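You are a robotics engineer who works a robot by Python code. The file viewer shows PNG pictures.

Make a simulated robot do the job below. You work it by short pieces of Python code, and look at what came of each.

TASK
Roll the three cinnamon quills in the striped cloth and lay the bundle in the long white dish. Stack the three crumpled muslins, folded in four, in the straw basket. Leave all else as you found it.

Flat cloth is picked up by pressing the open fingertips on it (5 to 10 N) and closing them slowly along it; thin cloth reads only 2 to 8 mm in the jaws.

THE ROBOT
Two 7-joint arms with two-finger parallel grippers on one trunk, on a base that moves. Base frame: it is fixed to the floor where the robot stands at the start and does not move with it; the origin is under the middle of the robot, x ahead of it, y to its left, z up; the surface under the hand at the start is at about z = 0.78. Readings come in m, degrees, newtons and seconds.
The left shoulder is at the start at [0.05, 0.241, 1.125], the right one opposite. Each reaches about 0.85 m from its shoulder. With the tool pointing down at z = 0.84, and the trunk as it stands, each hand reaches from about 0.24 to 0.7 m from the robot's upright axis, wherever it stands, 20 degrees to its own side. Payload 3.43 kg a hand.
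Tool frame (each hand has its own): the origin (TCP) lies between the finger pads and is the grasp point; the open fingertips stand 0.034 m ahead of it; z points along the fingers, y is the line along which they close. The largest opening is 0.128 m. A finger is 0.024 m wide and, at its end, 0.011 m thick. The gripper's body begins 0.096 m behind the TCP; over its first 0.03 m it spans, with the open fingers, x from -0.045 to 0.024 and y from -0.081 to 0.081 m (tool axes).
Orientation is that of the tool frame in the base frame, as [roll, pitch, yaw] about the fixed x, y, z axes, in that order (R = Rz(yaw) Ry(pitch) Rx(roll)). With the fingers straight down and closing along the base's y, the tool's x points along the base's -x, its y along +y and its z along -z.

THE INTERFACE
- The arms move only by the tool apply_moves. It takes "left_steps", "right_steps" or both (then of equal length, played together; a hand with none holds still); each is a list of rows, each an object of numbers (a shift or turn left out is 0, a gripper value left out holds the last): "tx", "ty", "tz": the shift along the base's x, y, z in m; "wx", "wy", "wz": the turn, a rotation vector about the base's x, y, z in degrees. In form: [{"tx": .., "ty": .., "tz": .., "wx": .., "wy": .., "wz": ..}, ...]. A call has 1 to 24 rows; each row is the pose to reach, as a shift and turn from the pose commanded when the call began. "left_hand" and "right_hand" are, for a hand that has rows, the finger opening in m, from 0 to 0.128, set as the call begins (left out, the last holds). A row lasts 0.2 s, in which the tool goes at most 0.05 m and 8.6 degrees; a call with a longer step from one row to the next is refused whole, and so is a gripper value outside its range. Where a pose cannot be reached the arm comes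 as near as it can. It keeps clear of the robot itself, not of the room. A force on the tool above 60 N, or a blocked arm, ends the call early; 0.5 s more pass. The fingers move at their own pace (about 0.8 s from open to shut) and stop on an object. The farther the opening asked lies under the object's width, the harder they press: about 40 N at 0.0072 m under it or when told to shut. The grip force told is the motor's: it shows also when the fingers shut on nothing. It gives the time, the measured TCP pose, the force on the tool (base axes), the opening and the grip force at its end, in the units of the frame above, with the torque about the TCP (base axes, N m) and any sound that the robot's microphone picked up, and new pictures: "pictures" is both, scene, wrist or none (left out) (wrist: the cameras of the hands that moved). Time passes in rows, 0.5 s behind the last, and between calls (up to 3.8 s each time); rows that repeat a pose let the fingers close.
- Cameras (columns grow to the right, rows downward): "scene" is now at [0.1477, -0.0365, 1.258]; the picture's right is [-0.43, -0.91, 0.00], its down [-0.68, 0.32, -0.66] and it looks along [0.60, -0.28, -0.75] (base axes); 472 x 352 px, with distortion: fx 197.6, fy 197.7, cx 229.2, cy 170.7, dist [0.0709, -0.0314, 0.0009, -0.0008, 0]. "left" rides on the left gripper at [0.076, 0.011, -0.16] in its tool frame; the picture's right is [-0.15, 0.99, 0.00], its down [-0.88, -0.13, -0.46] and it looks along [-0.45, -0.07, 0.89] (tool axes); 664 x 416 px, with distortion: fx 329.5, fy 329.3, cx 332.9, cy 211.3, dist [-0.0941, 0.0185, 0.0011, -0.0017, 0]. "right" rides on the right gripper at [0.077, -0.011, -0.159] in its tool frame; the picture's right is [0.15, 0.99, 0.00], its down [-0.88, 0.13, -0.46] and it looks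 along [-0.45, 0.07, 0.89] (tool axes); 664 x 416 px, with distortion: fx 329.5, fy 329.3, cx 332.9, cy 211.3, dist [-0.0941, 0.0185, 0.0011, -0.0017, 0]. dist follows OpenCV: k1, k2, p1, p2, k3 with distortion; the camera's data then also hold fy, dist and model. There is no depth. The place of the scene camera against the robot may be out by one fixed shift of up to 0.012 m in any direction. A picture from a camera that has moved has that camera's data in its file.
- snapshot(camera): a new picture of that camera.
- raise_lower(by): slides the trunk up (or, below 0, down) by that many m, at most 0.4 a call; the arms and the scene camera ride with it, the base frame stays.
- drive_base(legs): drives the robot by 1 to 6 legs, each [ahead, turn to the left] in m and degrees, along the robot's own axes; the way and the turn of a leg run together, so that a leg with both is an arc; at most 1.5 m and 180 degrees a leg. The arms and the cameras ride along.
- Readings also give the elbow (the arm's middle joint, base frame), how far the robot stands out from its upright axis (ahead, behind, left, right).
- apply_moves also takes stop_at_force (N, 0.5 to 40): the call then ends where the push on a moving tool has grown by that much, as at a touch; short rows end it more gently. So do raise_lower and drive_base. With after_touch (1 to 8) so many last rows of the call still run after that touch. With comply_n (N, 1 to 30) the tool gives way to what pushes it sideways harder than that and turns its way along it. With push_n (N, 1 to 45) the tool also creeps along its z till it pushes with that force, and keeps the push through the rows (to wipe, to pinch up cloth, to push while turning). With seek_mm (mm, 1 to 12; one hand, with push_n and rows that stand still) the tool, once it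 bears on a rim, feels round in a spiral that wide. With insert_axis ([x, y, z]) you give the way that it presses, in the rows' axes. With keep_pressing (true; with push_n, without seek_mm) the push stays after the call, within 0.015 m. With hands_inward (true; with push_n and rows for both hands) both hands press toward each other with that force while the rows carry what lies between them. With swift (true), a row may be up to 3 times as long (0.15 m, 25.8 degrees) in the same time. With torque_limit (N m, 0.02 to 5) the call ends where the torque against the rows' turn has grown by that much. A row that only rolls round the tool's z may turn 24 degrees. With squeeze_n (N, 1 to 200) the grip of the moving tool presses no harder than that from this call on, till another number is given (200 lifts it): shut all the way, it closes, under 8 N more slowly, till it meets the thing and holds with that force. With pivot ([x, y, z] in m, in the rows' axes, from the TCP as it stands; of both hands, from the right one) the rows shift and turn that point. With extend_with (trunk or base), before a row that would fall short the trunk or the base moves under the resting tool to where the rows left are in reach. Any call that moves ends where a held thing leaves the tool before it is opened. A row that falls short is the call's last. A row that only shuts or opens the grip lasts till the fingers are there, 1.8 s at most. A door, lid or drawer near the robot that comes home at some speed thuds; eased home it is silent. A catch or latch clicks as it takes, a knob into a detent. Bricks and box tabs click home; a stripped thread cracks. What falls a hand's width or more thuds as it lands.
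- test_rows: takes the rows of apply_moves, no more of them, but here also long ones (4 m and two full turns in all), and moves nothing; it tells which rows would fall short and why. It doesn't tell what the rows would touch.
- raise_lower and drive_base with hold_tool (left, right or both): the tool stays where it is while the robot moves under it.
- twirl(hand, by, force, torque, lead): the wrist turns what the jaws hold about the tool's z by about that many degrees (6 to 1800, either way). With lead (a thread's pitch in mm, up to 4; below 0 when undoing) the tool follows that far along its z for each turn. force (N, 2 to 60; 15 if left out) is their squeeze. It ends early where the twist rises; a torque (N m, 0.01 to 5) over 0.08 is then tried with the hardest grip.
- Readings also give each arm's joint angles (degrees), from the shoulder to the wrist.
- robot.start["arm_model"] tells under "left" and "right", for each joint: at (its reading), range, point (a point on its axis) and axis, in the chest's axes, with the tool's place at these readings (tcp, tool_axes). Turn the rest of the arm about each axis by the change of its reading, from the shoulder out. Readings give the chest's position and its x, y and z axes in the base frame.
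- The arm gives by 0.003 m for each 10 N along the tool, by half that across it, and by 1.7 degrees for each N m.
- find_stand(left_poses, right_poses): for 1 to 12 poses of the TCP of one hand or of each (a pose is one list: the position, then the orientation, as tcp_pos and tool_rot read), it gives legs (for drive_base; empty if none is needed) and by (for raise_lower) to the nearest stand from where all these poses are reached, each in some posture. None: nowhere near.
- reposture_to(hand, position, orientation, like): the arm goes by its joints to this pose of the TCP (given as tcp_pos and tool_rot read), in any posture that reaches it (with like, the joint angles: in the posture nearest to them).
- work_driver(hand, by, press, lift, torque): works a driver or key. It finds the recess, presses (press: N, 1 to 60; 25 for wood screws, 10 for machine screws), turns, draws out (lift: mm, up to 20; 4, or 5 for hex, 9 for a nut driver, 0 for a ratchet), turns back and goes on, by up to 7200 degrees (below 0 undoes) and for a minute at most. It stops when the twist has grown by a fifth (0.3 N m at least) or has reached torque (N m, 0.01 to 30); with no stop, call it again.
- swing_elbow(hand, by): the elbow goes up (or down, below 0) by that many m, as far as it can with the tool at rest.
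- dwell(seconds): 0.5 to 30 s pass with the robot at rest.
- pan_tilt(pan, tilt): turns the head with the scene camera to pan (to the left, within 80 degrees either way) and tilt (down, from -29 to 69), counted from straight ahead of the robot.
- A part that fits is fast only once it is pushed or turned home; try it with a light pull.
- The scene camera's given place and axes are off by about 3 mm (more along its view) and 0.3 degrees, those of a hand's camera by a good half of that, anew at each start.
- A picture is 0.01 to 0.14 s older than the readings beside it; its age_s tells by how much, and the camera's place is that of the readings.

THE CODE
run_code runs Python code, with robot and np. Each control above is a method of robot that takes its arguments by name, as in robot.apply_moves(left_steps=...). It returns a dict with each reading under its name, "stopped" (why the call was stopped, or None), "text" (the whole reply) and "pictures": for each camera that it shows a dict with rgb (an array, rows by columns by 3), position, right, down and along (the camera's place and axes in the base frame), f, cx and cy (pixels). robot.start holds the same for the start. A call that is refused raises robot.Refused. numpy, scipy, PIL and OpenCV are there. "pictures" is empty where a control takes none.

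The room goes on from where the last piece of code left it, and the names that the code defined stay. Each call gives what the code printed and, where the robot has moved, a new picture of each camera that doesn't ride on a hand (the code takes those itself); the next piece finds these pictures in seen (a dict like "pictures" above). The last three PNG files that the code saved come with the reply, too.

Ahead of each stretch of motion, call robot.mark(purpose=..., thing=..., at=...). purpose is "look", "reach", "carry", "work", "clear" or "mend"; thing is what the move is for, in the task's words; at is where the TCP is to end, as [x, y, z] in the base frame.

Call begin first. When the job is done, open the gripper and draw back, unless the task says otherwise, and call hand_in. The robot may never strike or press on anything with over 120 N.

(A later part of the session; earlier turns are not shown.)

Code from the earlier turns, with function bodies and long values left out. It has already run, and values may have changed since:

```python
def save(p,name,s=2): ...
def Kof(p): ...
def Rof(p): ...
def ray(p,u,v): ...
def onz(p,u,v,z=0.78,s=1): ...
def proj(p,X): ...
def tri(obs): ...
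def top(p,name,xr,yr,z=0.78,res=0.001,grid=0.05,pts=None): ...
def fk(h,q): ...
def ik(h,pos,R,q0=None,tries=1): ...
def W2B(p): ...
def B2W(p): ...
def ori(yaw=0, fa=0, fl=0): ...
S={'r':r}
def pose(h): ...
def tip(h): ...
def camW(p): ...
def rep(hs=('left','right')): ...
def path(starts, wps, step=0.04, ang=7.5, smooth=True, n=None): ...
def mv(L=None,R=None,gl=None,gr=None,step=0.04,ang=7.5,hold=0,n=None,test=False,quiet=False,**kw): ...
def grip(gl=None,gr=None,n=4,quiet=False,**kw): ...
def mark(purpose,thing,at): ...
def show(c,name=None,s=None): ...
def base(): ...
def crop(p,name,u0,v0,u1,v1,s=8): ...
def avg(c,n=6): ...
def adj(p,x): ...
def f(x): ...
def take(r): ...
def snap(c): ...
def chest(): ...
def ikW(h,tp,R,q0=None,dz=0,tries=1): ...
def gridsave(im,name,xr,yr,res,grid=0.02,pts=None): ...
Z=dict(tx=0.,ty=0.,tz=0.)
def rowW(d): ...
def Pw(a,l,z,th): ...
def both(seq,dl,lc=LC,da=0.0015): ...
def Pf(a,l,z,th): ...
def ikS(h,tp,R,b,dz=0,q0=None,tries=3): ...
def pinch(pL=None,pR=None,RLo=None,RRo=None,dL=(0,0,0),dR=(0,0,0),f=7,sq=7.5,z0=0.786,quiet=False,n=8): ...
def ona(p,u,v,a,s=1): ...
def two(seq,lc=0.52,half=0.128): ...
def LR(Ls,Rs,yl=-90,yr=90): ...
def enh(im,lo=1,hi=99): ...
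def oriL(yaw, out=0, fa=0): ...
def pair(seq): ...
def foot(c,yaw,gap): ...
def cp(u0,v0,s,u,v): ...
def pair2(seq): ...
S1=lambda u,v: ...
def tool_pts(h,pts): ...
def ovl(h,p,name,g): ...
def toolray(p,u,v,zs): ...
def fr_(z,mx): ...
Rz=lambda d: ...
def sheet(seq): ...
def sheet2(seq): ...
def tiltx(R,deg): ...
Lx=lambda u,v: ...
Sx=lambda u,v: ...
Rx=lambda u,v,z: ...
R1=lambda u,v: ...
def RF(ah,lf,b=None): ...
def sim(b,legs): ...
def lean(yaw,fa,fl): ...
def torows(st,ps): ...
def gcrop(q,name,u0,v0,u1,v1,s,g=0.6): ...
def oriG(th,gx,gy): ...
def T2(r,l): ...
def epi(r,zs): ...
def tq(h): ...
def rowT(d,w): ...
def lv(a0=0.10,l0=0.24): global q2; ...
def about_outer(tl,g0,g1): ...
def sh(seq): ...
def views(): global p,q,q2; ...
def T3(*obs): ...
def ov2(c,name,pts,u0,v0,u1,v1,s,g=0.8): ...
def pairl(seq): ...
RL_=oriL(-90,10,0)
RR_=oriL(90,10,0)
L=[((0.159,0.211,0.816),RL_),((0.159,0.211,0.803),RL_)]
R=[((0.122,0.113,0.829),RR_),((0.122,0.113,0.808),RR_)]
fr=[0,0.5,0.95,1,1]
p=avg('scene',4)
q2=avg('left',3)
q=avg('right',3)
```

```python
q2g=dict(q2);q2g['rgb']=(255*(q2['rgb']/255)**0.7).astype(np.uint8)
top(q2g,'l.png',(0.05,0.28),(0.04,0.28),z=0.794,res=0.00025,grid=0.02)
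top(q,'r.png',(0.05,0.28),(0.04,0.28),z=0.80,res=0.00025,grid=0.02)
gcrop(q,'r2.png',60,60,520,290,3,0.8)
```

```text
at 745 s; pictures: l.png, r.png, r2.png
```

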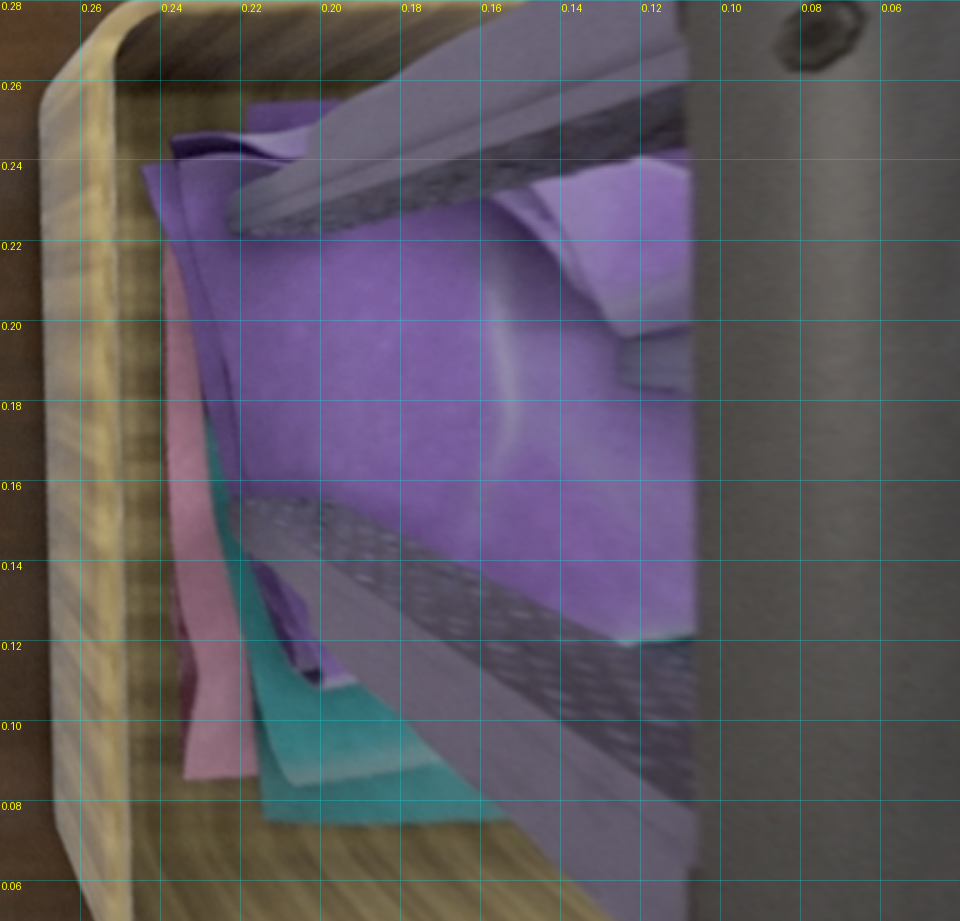

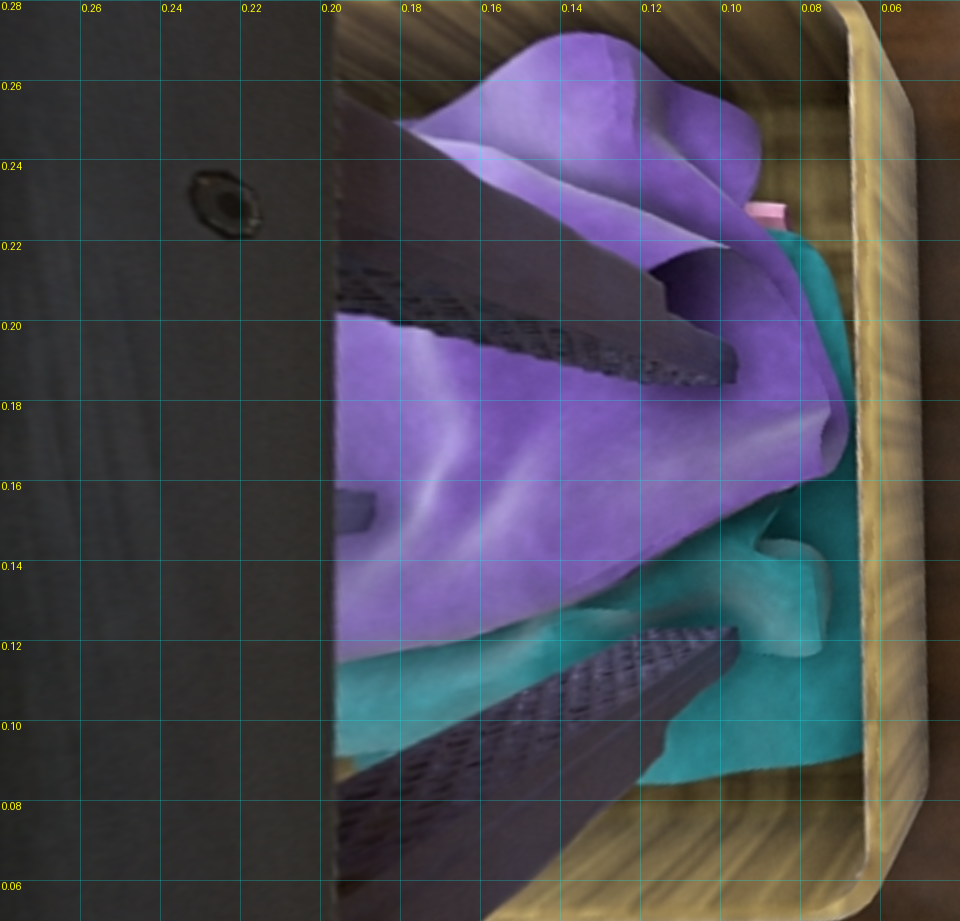

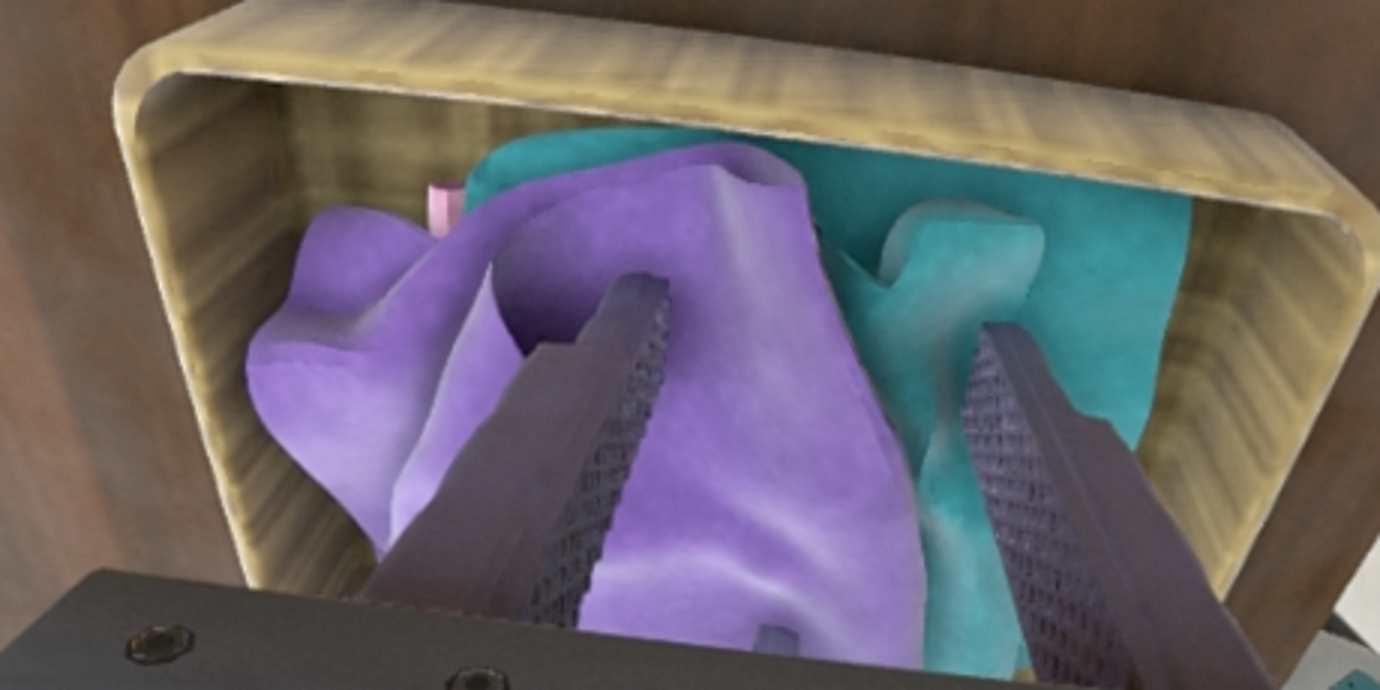

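```python
mark('mend','purple and teal muslins: draw back onto the stack',(0.165,0.209,0.793))
N=7
Lr=[rowW([-0.026*max(0,k)/ (N-1),0,0]) for k in range(N)]
Rr=[rowT([-0.032*k/(N-1),0,0],[0,-1.8,0]) for k in range(N)]
take(robot.apply_moves(push_n=3.5,left_steps=Lr,right_steps=Rr));rep()
p=avg('scene',4);q2=avg('left',3);q=avg('right',3)
q2g=dict(q2);q2g['rgb']=(255*(q2['rgb']/255)**0.7).astype(np.uint8)
top(q2g,'l.png',(0.05,0.28),(0.04,0.28),z=0.794,res=0.00025,grid=0.02)
top(q,'r.png',(0.05,0.28),(0.04,0.28),z=0.80,res=0.00025,grid=0.02)
gcrop(p,'s.png',280,120,390,210,10,0.8)
```

```text
t 747.3 stopped: None
left tcp [0.1664 0.2151 0.8263] tip [0.1664 0.2092 0.7928] z [ 0.   -0.17 -0.98] y [ 1.    0.01 -0.  ] F [3.7 1.8 2. ] gap 0.0643 gf 0.1 q [83.4, -13.9, -96.1, 63.3, 88.7, -73.5, -14.3]
right tcp [0.1237 0.1105 0.8247] tip [0.1249 0.1162 0.7912] z [ 0.03  0.17 -0.99] y [-1.    0.   -0.03] F [1.8 0.6 3.5] gap 0.0639 gf 0.2 q [92.4, 72.0, -107.8, 120.4, 87.5, -67.6, -40.5]
  > left joints allow a turn about the tool's z of: [150.0, -180.0]
  > right joints allow a turn about the tool's z of: [210.0, -130.0]
at 748 s; pictures: scene, l.png, r.png, s.png
```

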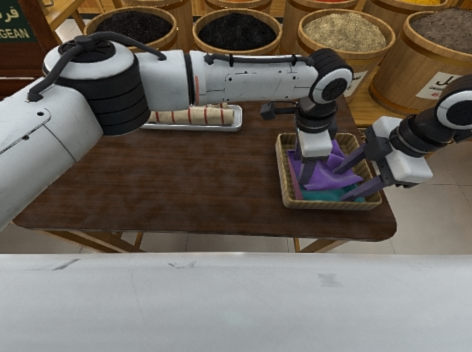

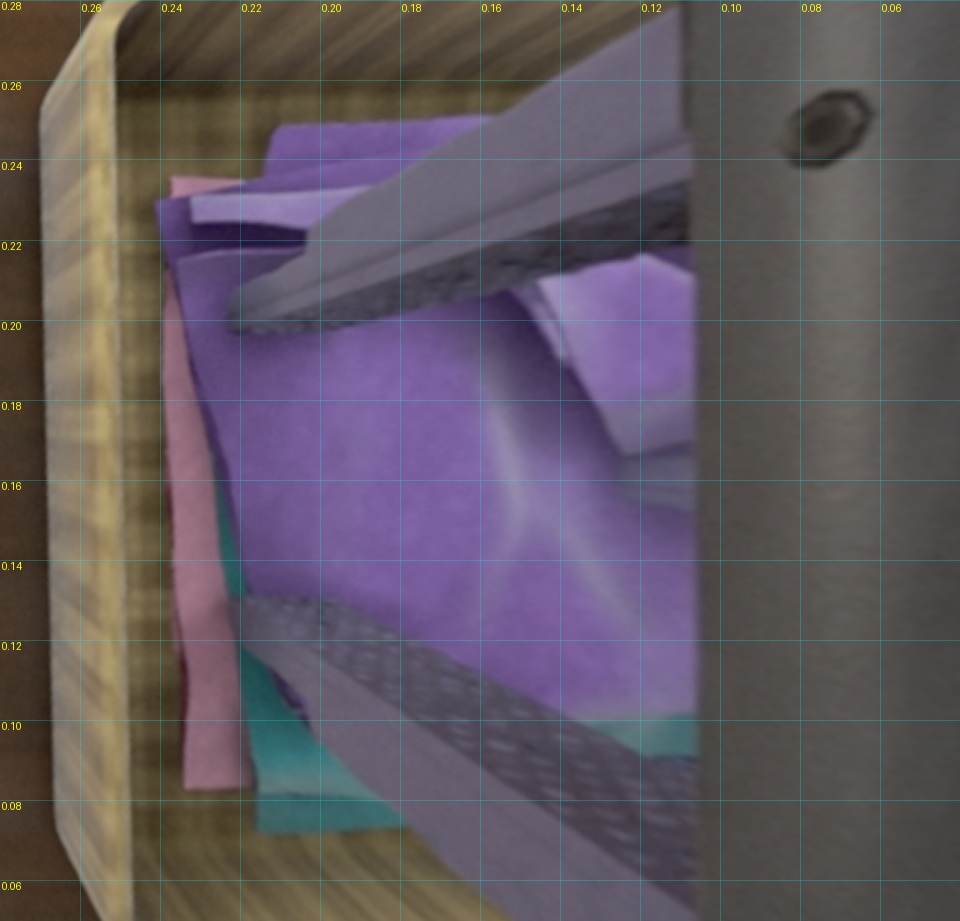

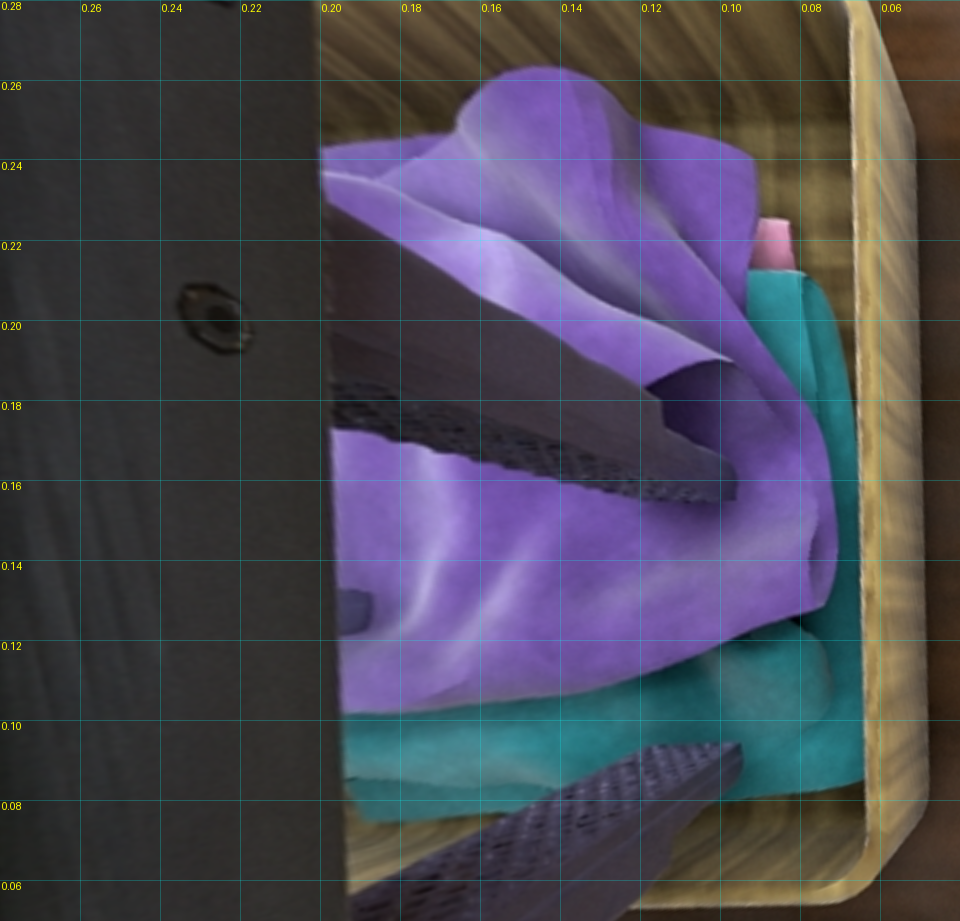

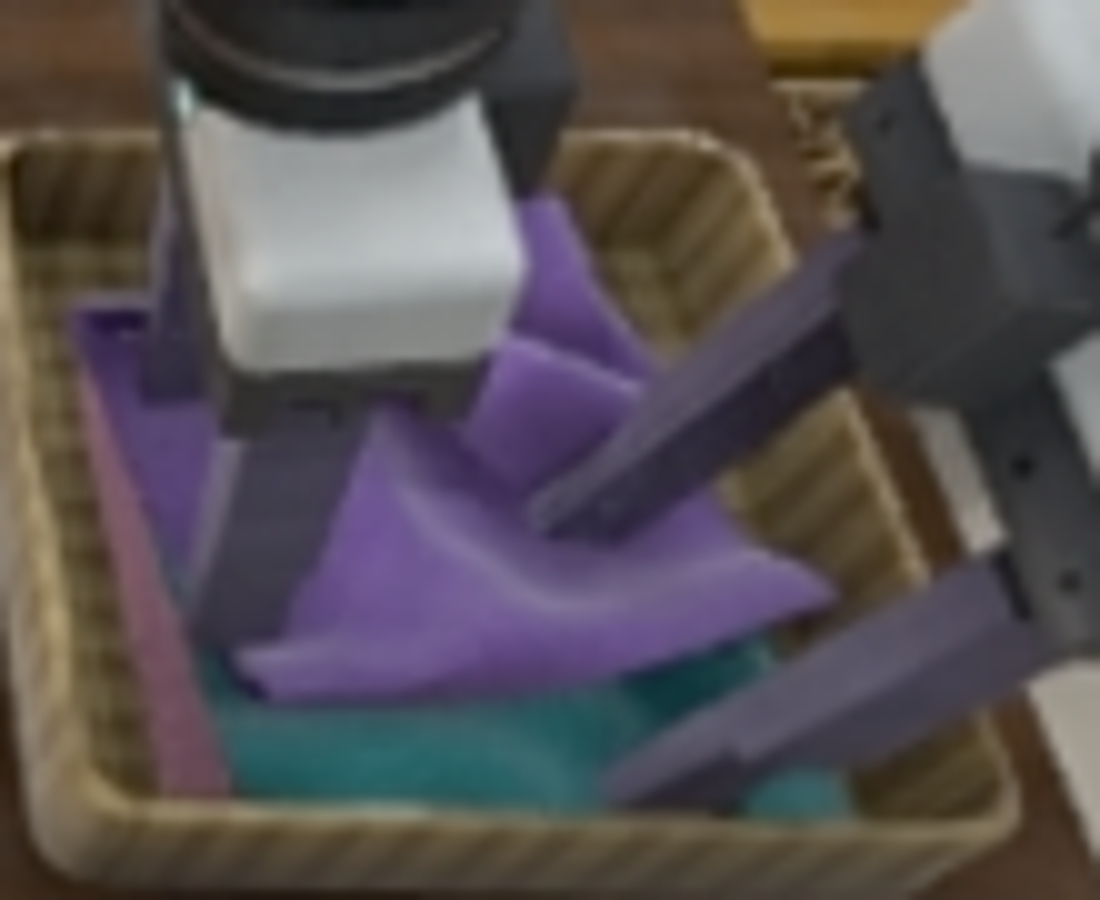

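```python
P,Rc=pose('right');g=S['r']['right_finger_gap']
F0=tip('right')-Rc[:,1]*(g/2+0.0055);print(F0)
def far2tip(F,Rm,g): return np.array(F)+Rm[:,1]*(g/2+0.0055)
way=[((0,0,0.010),-1),((0.003,0,0.020),-4),((0.016,0,0.030),-7),((0.036,0,0.034),-8),((0.056,0,0.034),-8),((0.072,0,0.032),-8)]
R=[(far2tip(F0+np.array(d),oriL(90,10,fa),g),oriL(90,10,fa)) for d,fa in way]
t=mv(R=R,test=True,step=0.012)
if 'every row' in t['text']:
    mark('work','purple muslin: turn its hem flap over',R[-1][0])
    mv(R=R,step=0.011)
    p=avg('scene',4);q2=avg('left',3);q=avg('right',3)
    gcrop(p,'s.png',280,120,390,210,10,0.8);gcrop(q2,'l.png',150,90,470,290,4,0.7);gcrop(q,'r.png',170,80,490,280,4,0.8)
```

```text
[0.16228681 0.11613933 0.79248524]
10 rows every row is in reach
t 750.9 stopped: None
right tcp [0.2    0.1103 0.8609] tip [0.1952 0.1164 0.8278] z [-0.14  0.18 -0.97] y [-0.99  0.    0.14] F [-1.8 -0.3 -0.8] gap 0.0638 gf 0.1 q [93.3, 56.7, -101.9, 93.5, 104.5, -80.9, -52.9]
  > right joints allow a turn about the tool's z of: [230.0, -120.0]
at 751 s; pictures: scene, s.png, l.png, r.png
```

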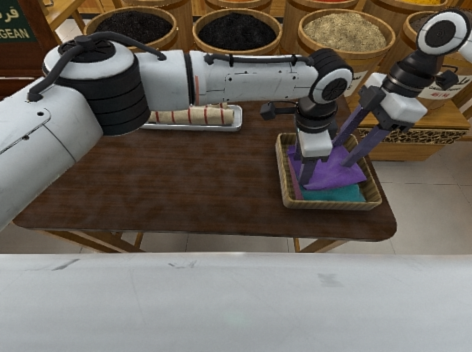

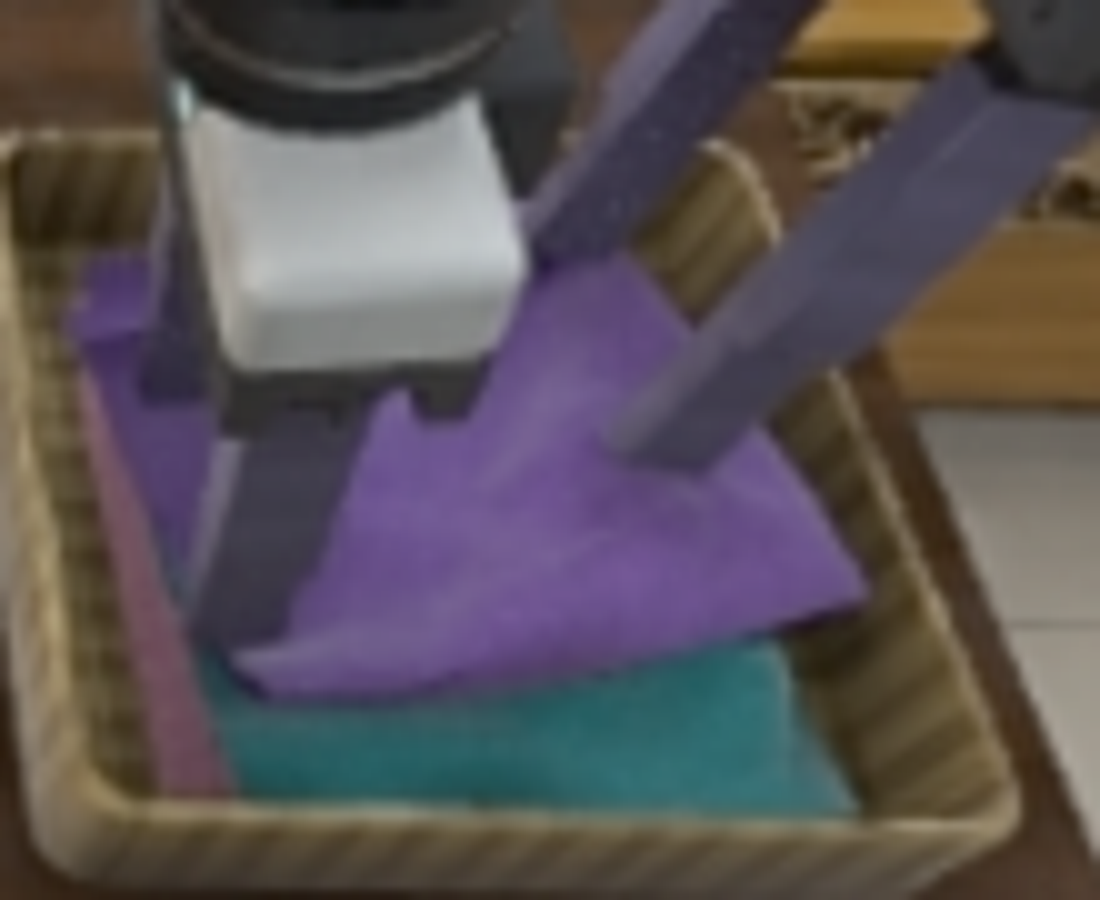

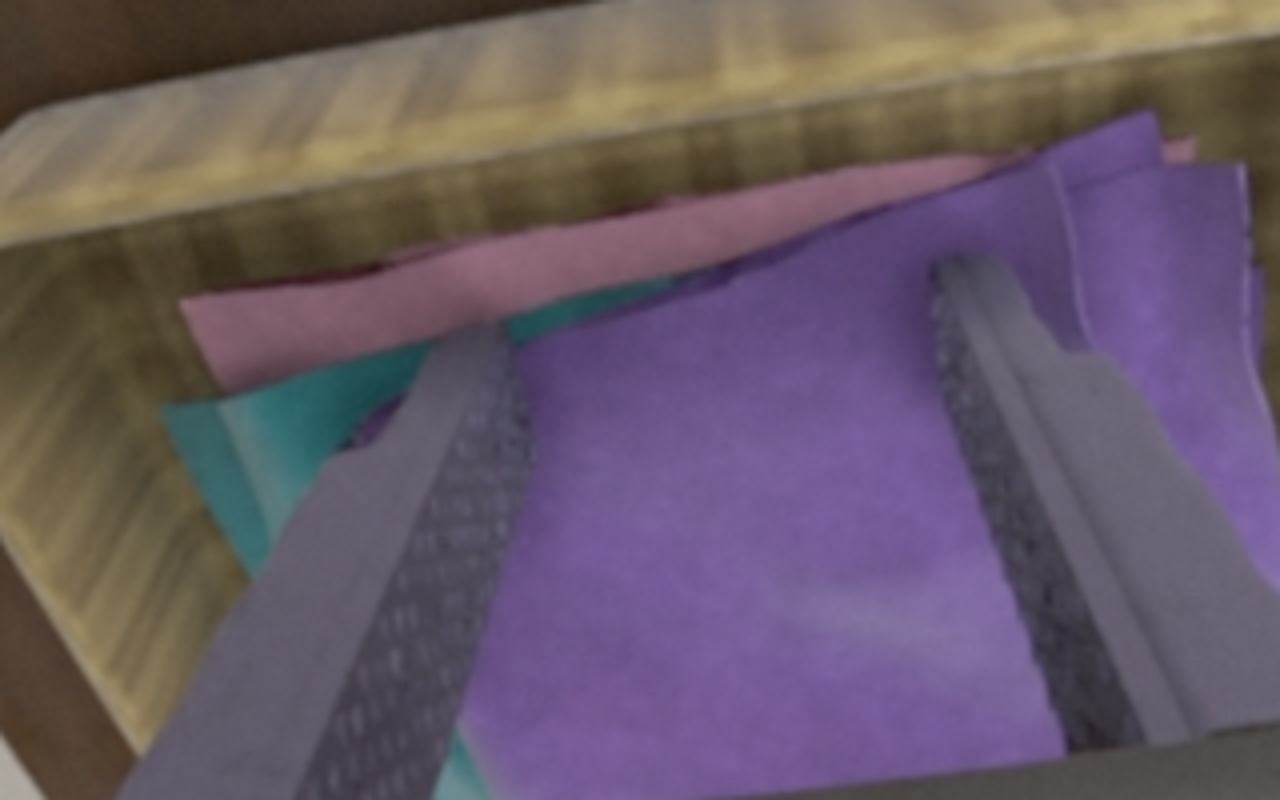

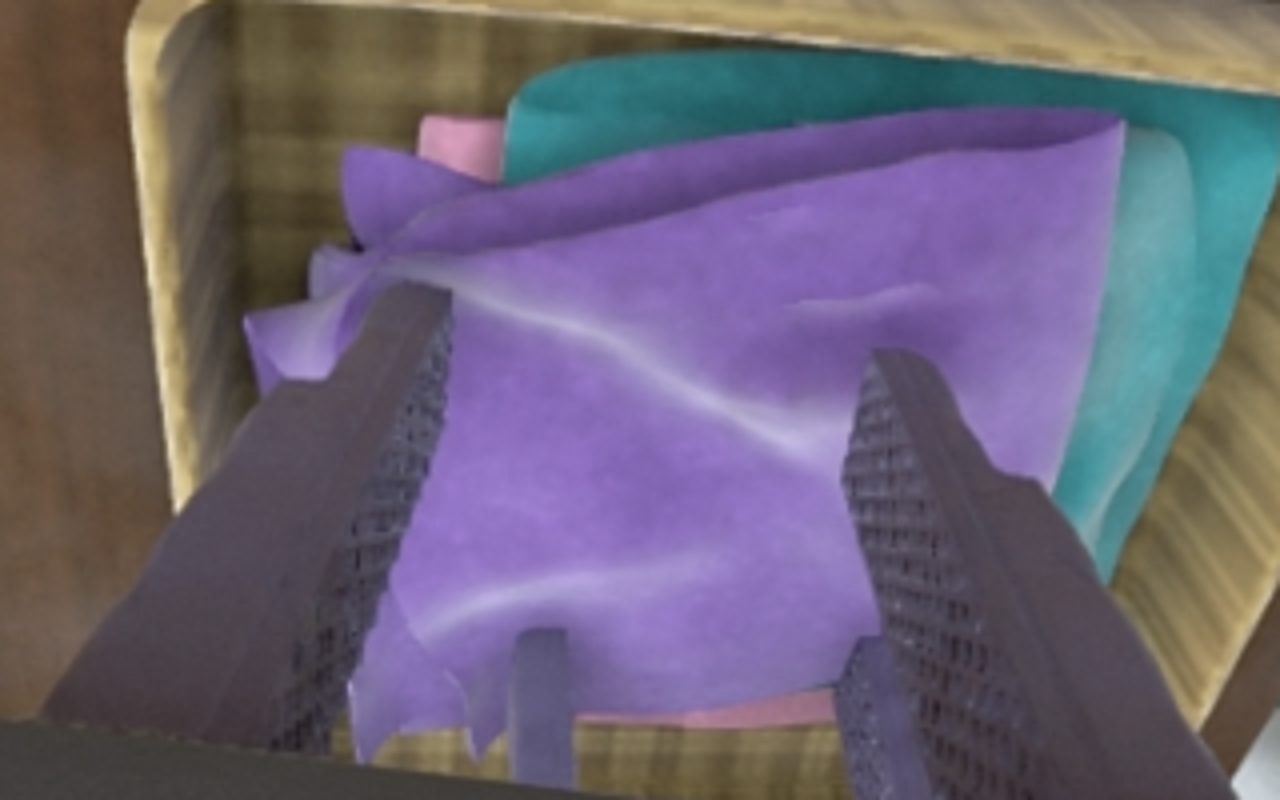

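```python
tl=tip('left');tr=tip('right')
L=[(tl+[0,0.002,0.03],oriL(-90,10,0)),((0.165,0.222,0.875),oriL(-90,10,0))]
R=[(tr+[0.002,0,0.02],oriL(90,10,-6)),((0.18,0.105,0.88),oriL(90,10,0))]
mark('clear','purple muslin',L[-1][0])
mv(L=L,R=R,step=0.02)
def look():
    global p,q,q2
    p=avg('scene',4);q2=avg('left',3);q=avg('right',3)
    gcrop(p,'s.png',270,115,395,220,9,0.8);gcrop(q2,'l.png',170,60,490,260,4,0.7);gcrop(q,'r.png',170,50,490,250,4,0.8)
look()
```

```text
t 752.9 stopped: None
left tcp [0.1634 0.2278 0.9073] tip [0.1633 0.2219 0.8738] z [-0.   -0.17 -0.98] y [ 1. -0. -0.] F [ 0.4  2.3 -0.6] gap 0.0643 gf 0.1 q [90.6, -10.5, -89.0, 69.2, 92.5, -81.3, -12.7]
right tcp [0.1802 0.0992 0.914 ] tip [0.1804 0.1051 0.8805] z [ 0.01  0.17 -0.98] y [-1.    0.   -0.01] F [ 1.1  0.5 -1.2] gap 0.0639 gf 0.0 q [100.8, 66.3, -100.5, 107.2, 101.2, -81.2, -48.0]
  > left joints allow a turn about the tool's z of: [160.0, -180.0]
  > right joints allow a turn about the tool's z of: [220.0, -120.0]
at 753 s; pictures: scene, s.png, l.png, r.png
```

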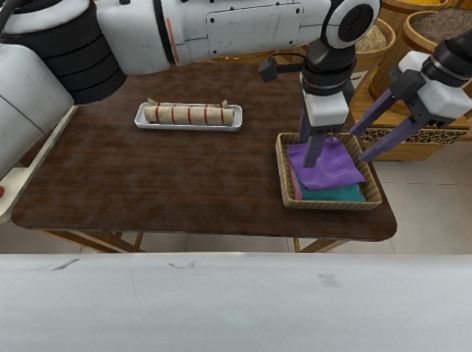

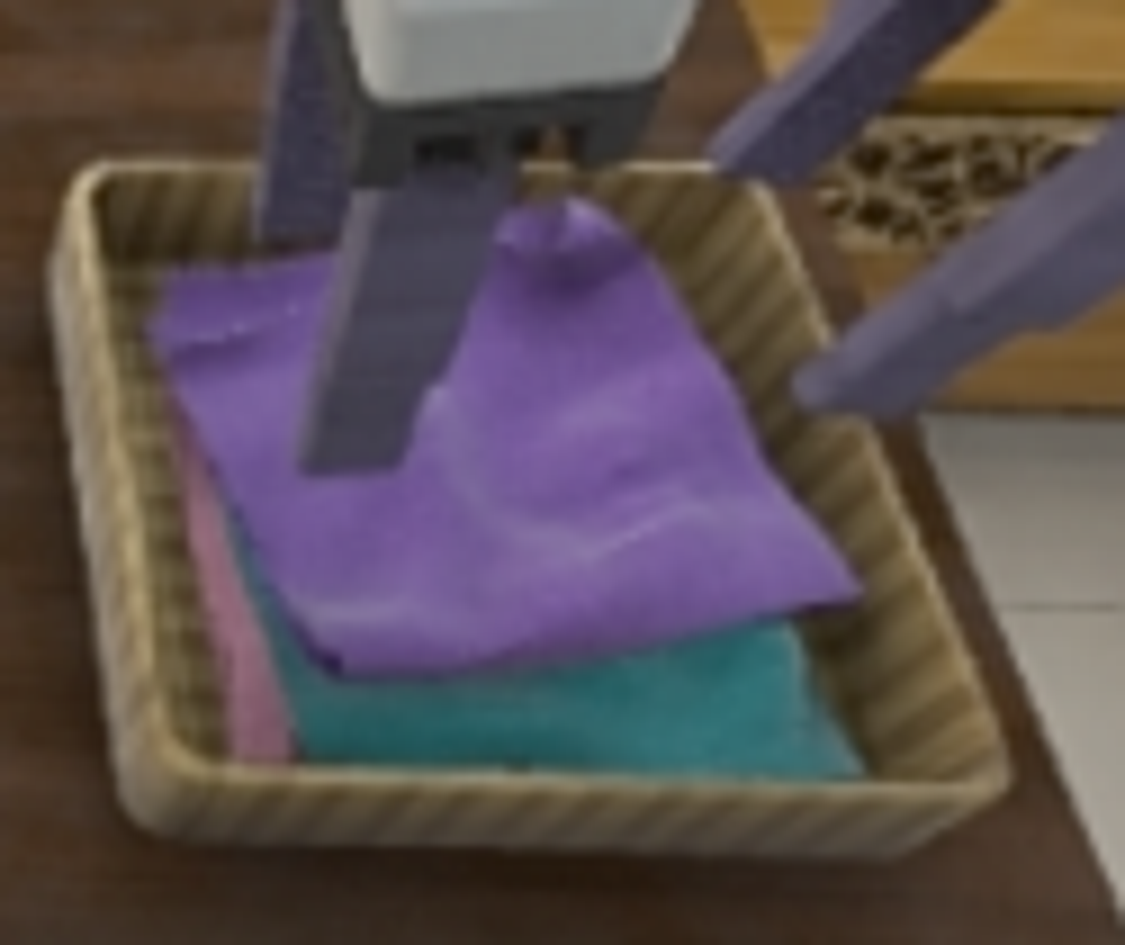

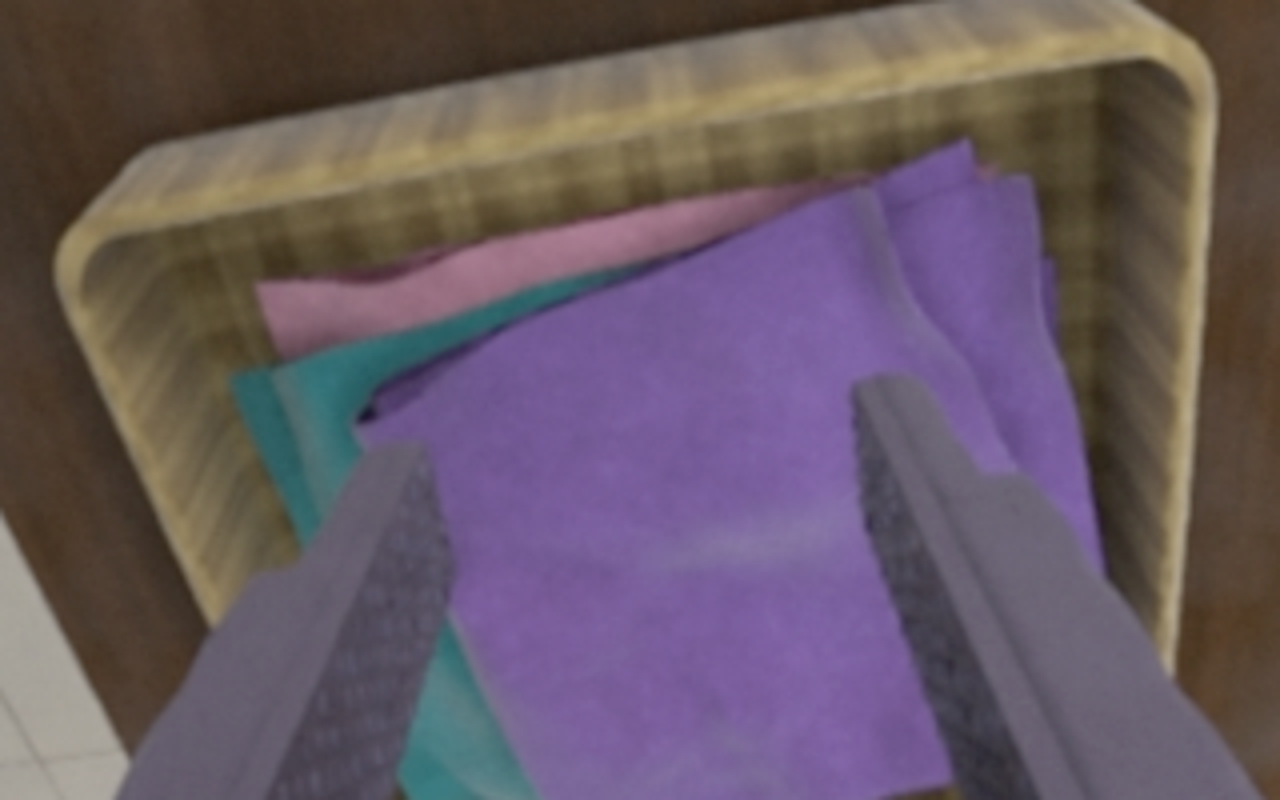

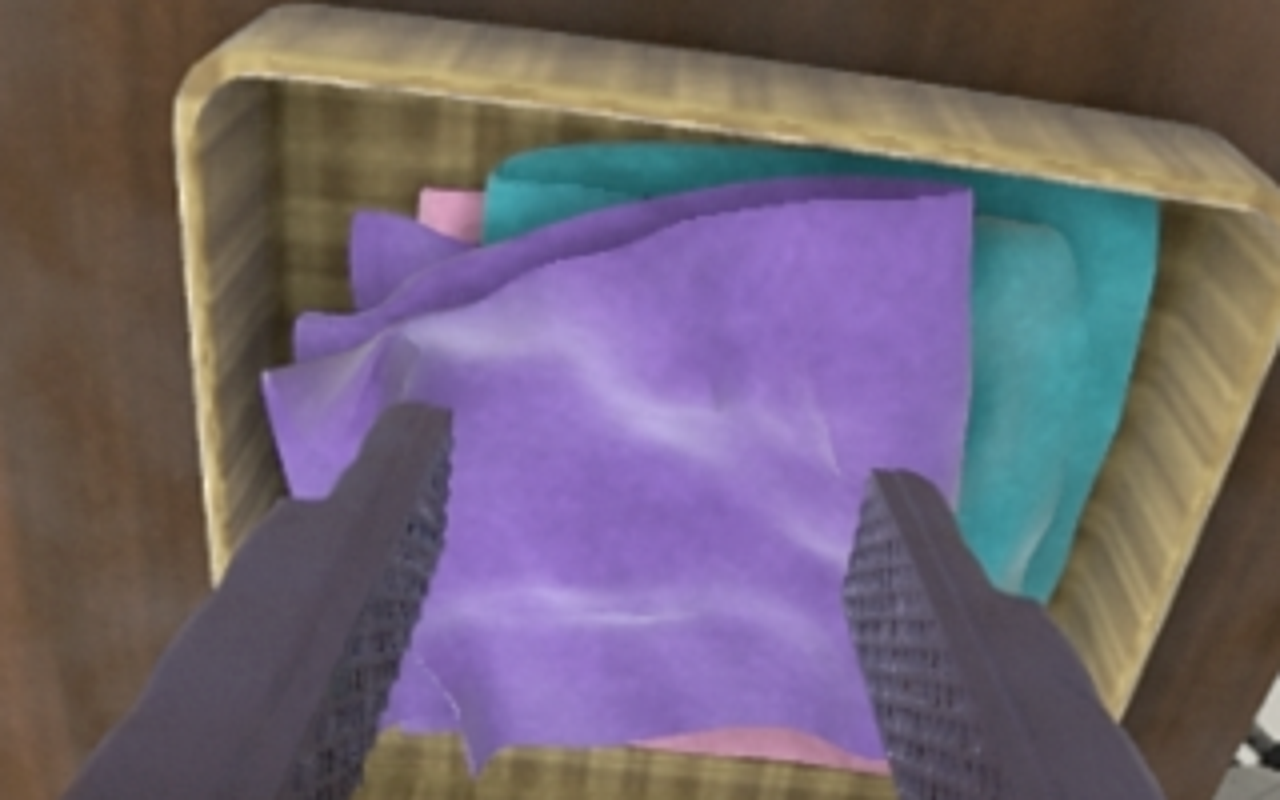

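```python
Lc=lambda u,v:(q2,cp(170,60,4,u,v));Rc_=lambda u,v:(q,cp(170,50,4,u,v));Sc=lambda u,v:(p,cp(270,115,9,u,v))
print('fold left',T3(Lc(355,422),Sc(335,675)))
print('fold right',T3(Rc_(972,188),Sc(860,592)))
print('L2 corner',T3(Lc(970,138),Sc(148,322)))
print('L3 corner',T3(Lc(1032,175),Sc(165,270)))
print('L4 corner',T3(Lc(875,183),Rc_(475,775)))
print('L1 corner',onz(q2,*cp(170,60,4,1055,260),0.787).round(3))
print('upper right end',T3(Rc_(263,372),Sc(580,200)))
print('upper lobe',onz(q,*cp(170,50,4,297,315),0.81).round(3),'under lobe',onz(q,*cp(170,50,4,355,213),0.793).round(3))
q2g=dict(q2);q2g['rgb']=(255*(q2['rgb']/255)**0.7).astype(np.uint8)
top(q2g,'l.png',(0.05,0.28),(0.04,0.28),z=0.797,res=0.00025,grid=0.02)
top(q,'r.png',(0.05,0.28),(0.04,0.28),z=0.803,res=0.00025,grid=0.02)
top(p,'s.png',(0.05,0.28),(0.04,0.28),z=0.803,res=0.00025,grid=0.02)
```

```text
fold left (array([0.0989, 0.2073, 0.8095]), array([0.0003, 0.0003]))
fold right (array([0.1277, 0.0639, 0.8128]), array([0.0001, 0.0001]))
L2 corner (array([0.2311, 0.2393, 0.7916]), array([0.0016, 0.0016]))
L3 corner (array([0.2395, 0.2366, 0.8076]), array([0.0011, 0.0011]))
L4 corner (array([0.2105, 0.2377, 0.8004]), array([0.0001, 0.0001]))
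L1 corner [0.25  0.21  0.787]
upper right end (array([0.2549, 0.1142, 0.8271]), array([0.0005, 0.0005]))
upper lobe [0.253 0.11  0.81 ] under lobe [0.245 0.093 0.793]
at 753 s; pictures: l.png, r.png, s.png
```

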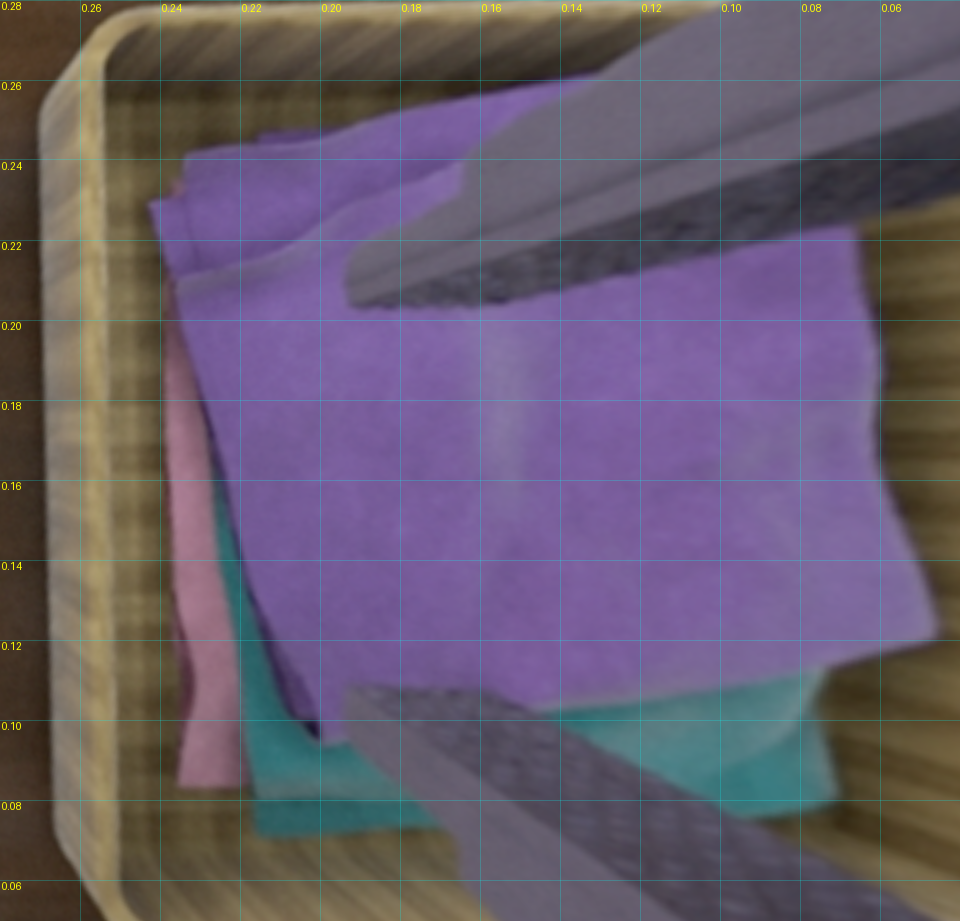

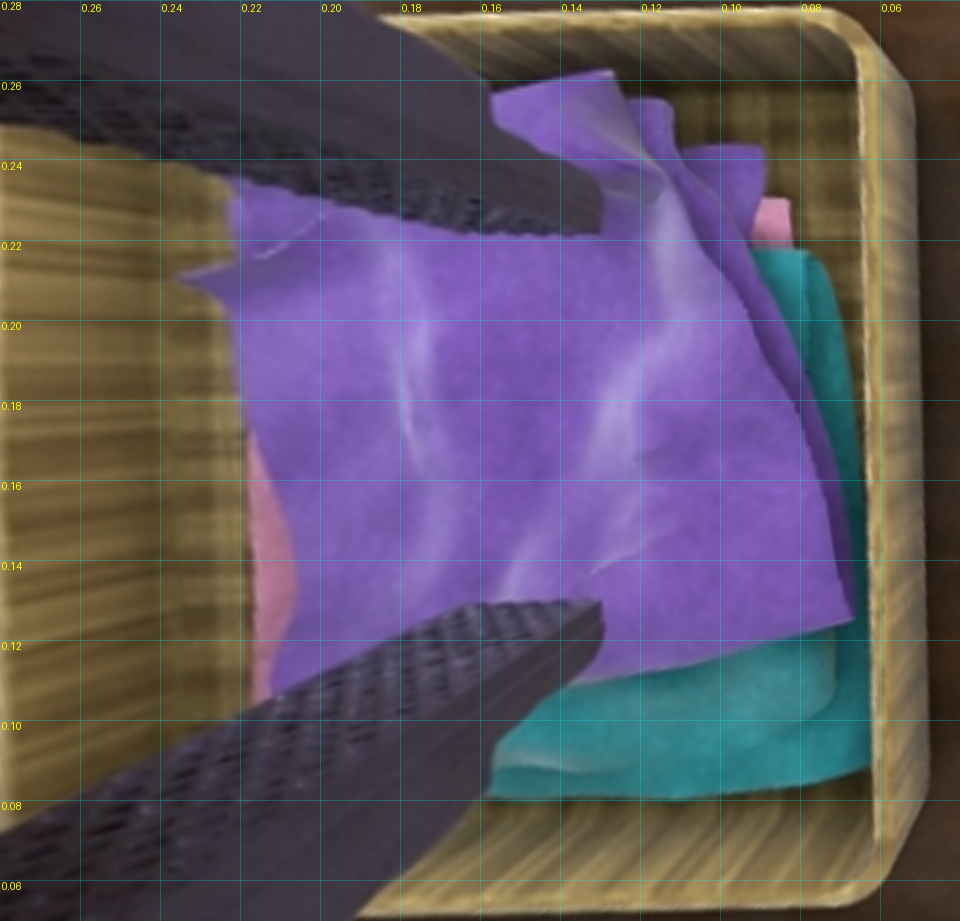

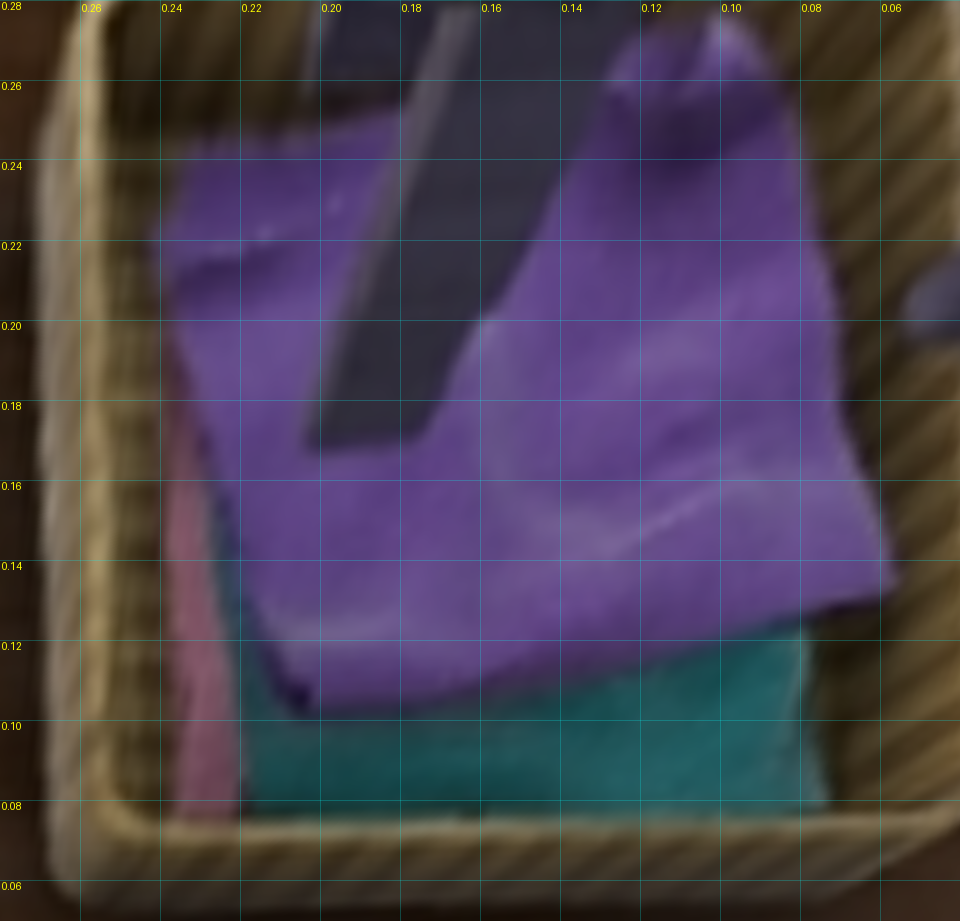

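```python
def E2tip(E,Rm,g): return np.array(E)-Rm[:,1]*(g/2)
g=0.04
Ra=oriL(96,2,32)
R=[((0.15,0.095,0.875),oriL(93,6,18)),(E2tip((0.112,0.087,0.818),Ra,g),Ra)]
L=[((0.165,0.27,0.885),oriL(-90,10,0)),((0.165,0.30,0.885),oriL(-90,10,0))]
Rb=oriL(96,2,43)
t=mv(L=L+L[-1:],R=R+[(E2tip((0.138,0.089,0.803),Rb,g),Rb)],test=True)
if 'every row' in t['text']:
    mark('reach','purple muslin, folded corner',(0.145,0.089,0.812))
    mv(L=L,R=R,gr=g,squeeze_n=200,step=0.022,ang=6)
    p=avg('scene',4);q2=avg('left',3);q=avg('right',3)
    gcrop(p,'s.png',290,130,410,220,9,0.8);gcrop(q2,'l.png',170,100,490,300,4,0.7);gcrop(q,'r.png',200,60,480,270,4,0.8)
```

```text
7 rows right hand would fall short: row 5, 6, 7 (row 5: joint 4 at its end (1 is at the shoulder); short by 0.012 m and 3.0 degrees; the last pose is in reach with the trunk moved by 0.05 m; with extend_with the robot looks for a place from which the rows are in reach)
at 753 s; pictures: scene
```

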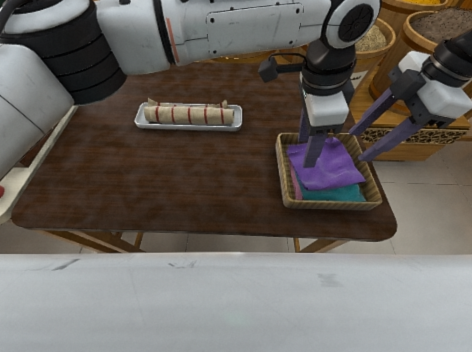

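```python
rep()
print({k:S['r'][k] for k in S['r'] if 'chest' in k.lower() or 'elbow' in k.lower()})
g=0.04
for yaw,out,fa1,fa2 in((96,2,22,32),(96,10,26,36),(96,14,32,42),(96,2,16,26)):
    Ra=oriL(yaw,out,fa1);Rb=oriL(yaw,out,fa2)
    R=[((0.15,0.095,0.875),oriL(93,8,14)),(E2tip((0.112,0.092,0.815),Ra,g),Ra),(E2tip((0.138,0.092,0.803),Rb,g),Rb),(E2tip((0.104,0.104,0.812),Ra,0.004),Ra)]
    print(yaw,out,fa1,fa2,end=' ');mv(R=R,test=True,step=0.02)
```

```text
t 752.9 stopped: None
left tcp [0.1634 0.2278 0.9073] tip [0.1633 0.2219 0.8738] z [-0.   -0.17 -0.98] y [ 1. -0. -0.] F [ 0.4  2.3 -0.6] gap 0.0643 gf 0.1 q [90.6, -10.5, -89.0, 69.2, 92.5, -81.3, -12.7]
right tcp [0.1802 0.0992 0.914 ] tip [0.1804 0.1051 0.8805] z [ 0.01  0.17 -0.98] y [-1.    0.   -0.01] F [ 1.1  0.5 -1.2] gap 0.0639 gf 0.0 q [100.8, 66.3, -100.5, 107.2, 101.2, -81.2, -48.0]
  > left joints allow a turn about the tool's z of: [160.0, -180.0]
  > right joints allow a turn about the tool's z of: [220.0, -120.0]
{'left_elbow': [0.923, -0.021, 1.134], 'right_elbow': [0.28, 0.259, 1.154], 'chest position': [0.8234, 0.3543, 1.1311], 'chest axes': [[-0.1795, -0.9838, 0.0001], [0.9838, -0.1795, 0.0], [0.0001, 0.0001, 1.0]]}
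96 2 22 32 10 rows every row is in reach
96 10 26 36 10 rows every row is in reach
96 14 32 42 10 rows every row is in reach
96 2 16 26 10 rows every row is in reach
at 753 s; pictures: scene
```

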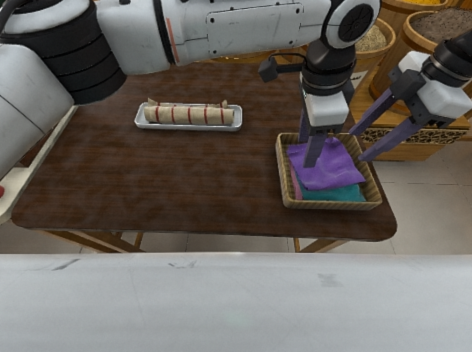

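```python
okk=None
for out in (8,11,14):
    Ra=oriL(96,out,30);Rb=oriL(96,out,41)
    R=[((0.15,0.10,0.875),oriL(93,10,16)),(E2tip((0.112,0.092,0.818),Ra,g),Ra)]
    L=[((0.165,0.27,0.885),oriL(-90,10,0)),((0.165,0.30,0.885),oriL(-90,10,0))]
    t=mv(L=L+L[-1:]*2,R=R+[(E2tip((0.138,0.093,0.803),Rb,g),Rb),(E2tip((0.104,0.104,0.812),Ra,0.004),Ra)],test=True,step=0.02)
    if 'every row' in t['text']: okk=out;break
if okk:
    print('out',okk)
    mark('reach','purple muslin, folded corner',(0.145,0.093,0.812))
    mv(L=L,R=R,gr=g,squeeze_n=200,step=0.022,ang=6)
    p=avg('scene',4);q2=avg('left',3);q=avg('right',3)
    gcrop(p,'s.png',290,130,410,220,9,0.8);gcrop(q2,'l.png',170,100,490,300,4,0.7);gcrop(q,'r.png',200,60,480,270,4,0.8)
```

```text
10 rows right hand would fall short: row 8, 9, 10 (row 8: joint 4 at its end (1 is at the shoulder); short by 0.006 m and 1.0 degrees; the last pose is in reach with the trunk moved by 0.05 m; with extend_with the robot looks for a place from which the rows are in reach)
10 rows right hand would fall short: row 10 (row 10: joint 4 at its end (1 is at the shoulder); short by 0.01 m and 2.0 degrees; the last pose is in reach with the trunk moved by 0.05 m; with extend_with the robot looks for a place from which the rows are in reach)
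10 rows every row is in reach
out 14
t 754.8 stopped: None
left tcp [0.1655 0.3053 0.919 ] tip [0.1655 0.2992 0.8855] z [ 0.   -0.18 -0.98] y [ 1.  0. -0.] F [-0.7  1.   0.8] gap 0.0643 gf 0.0 q [92.3, 4.3, -88.9, 84.9, 94.1, -81.5, -11.2]
right tcp [0.1129 0.0858 0.8565] tip [0.1286 0.0938 0.8274] z [ 0.46  0.24 -0.85] y [-0.86 -0.11 -0.5 ] F [-0.7 -1.9 -2. ] gap 0.0399 gf 0.1 q [91.0, 96.5, -109.1, 139.6, 62.7, -49.4, -47.3]
  > left joints allow a turn about the tool's z of: [160.0, -180.0]
  > right joints allow a turn about the tool's z of: [220.0, -120.0]
at 755 s; pictures: scene, s.png, l.png, r.png
```

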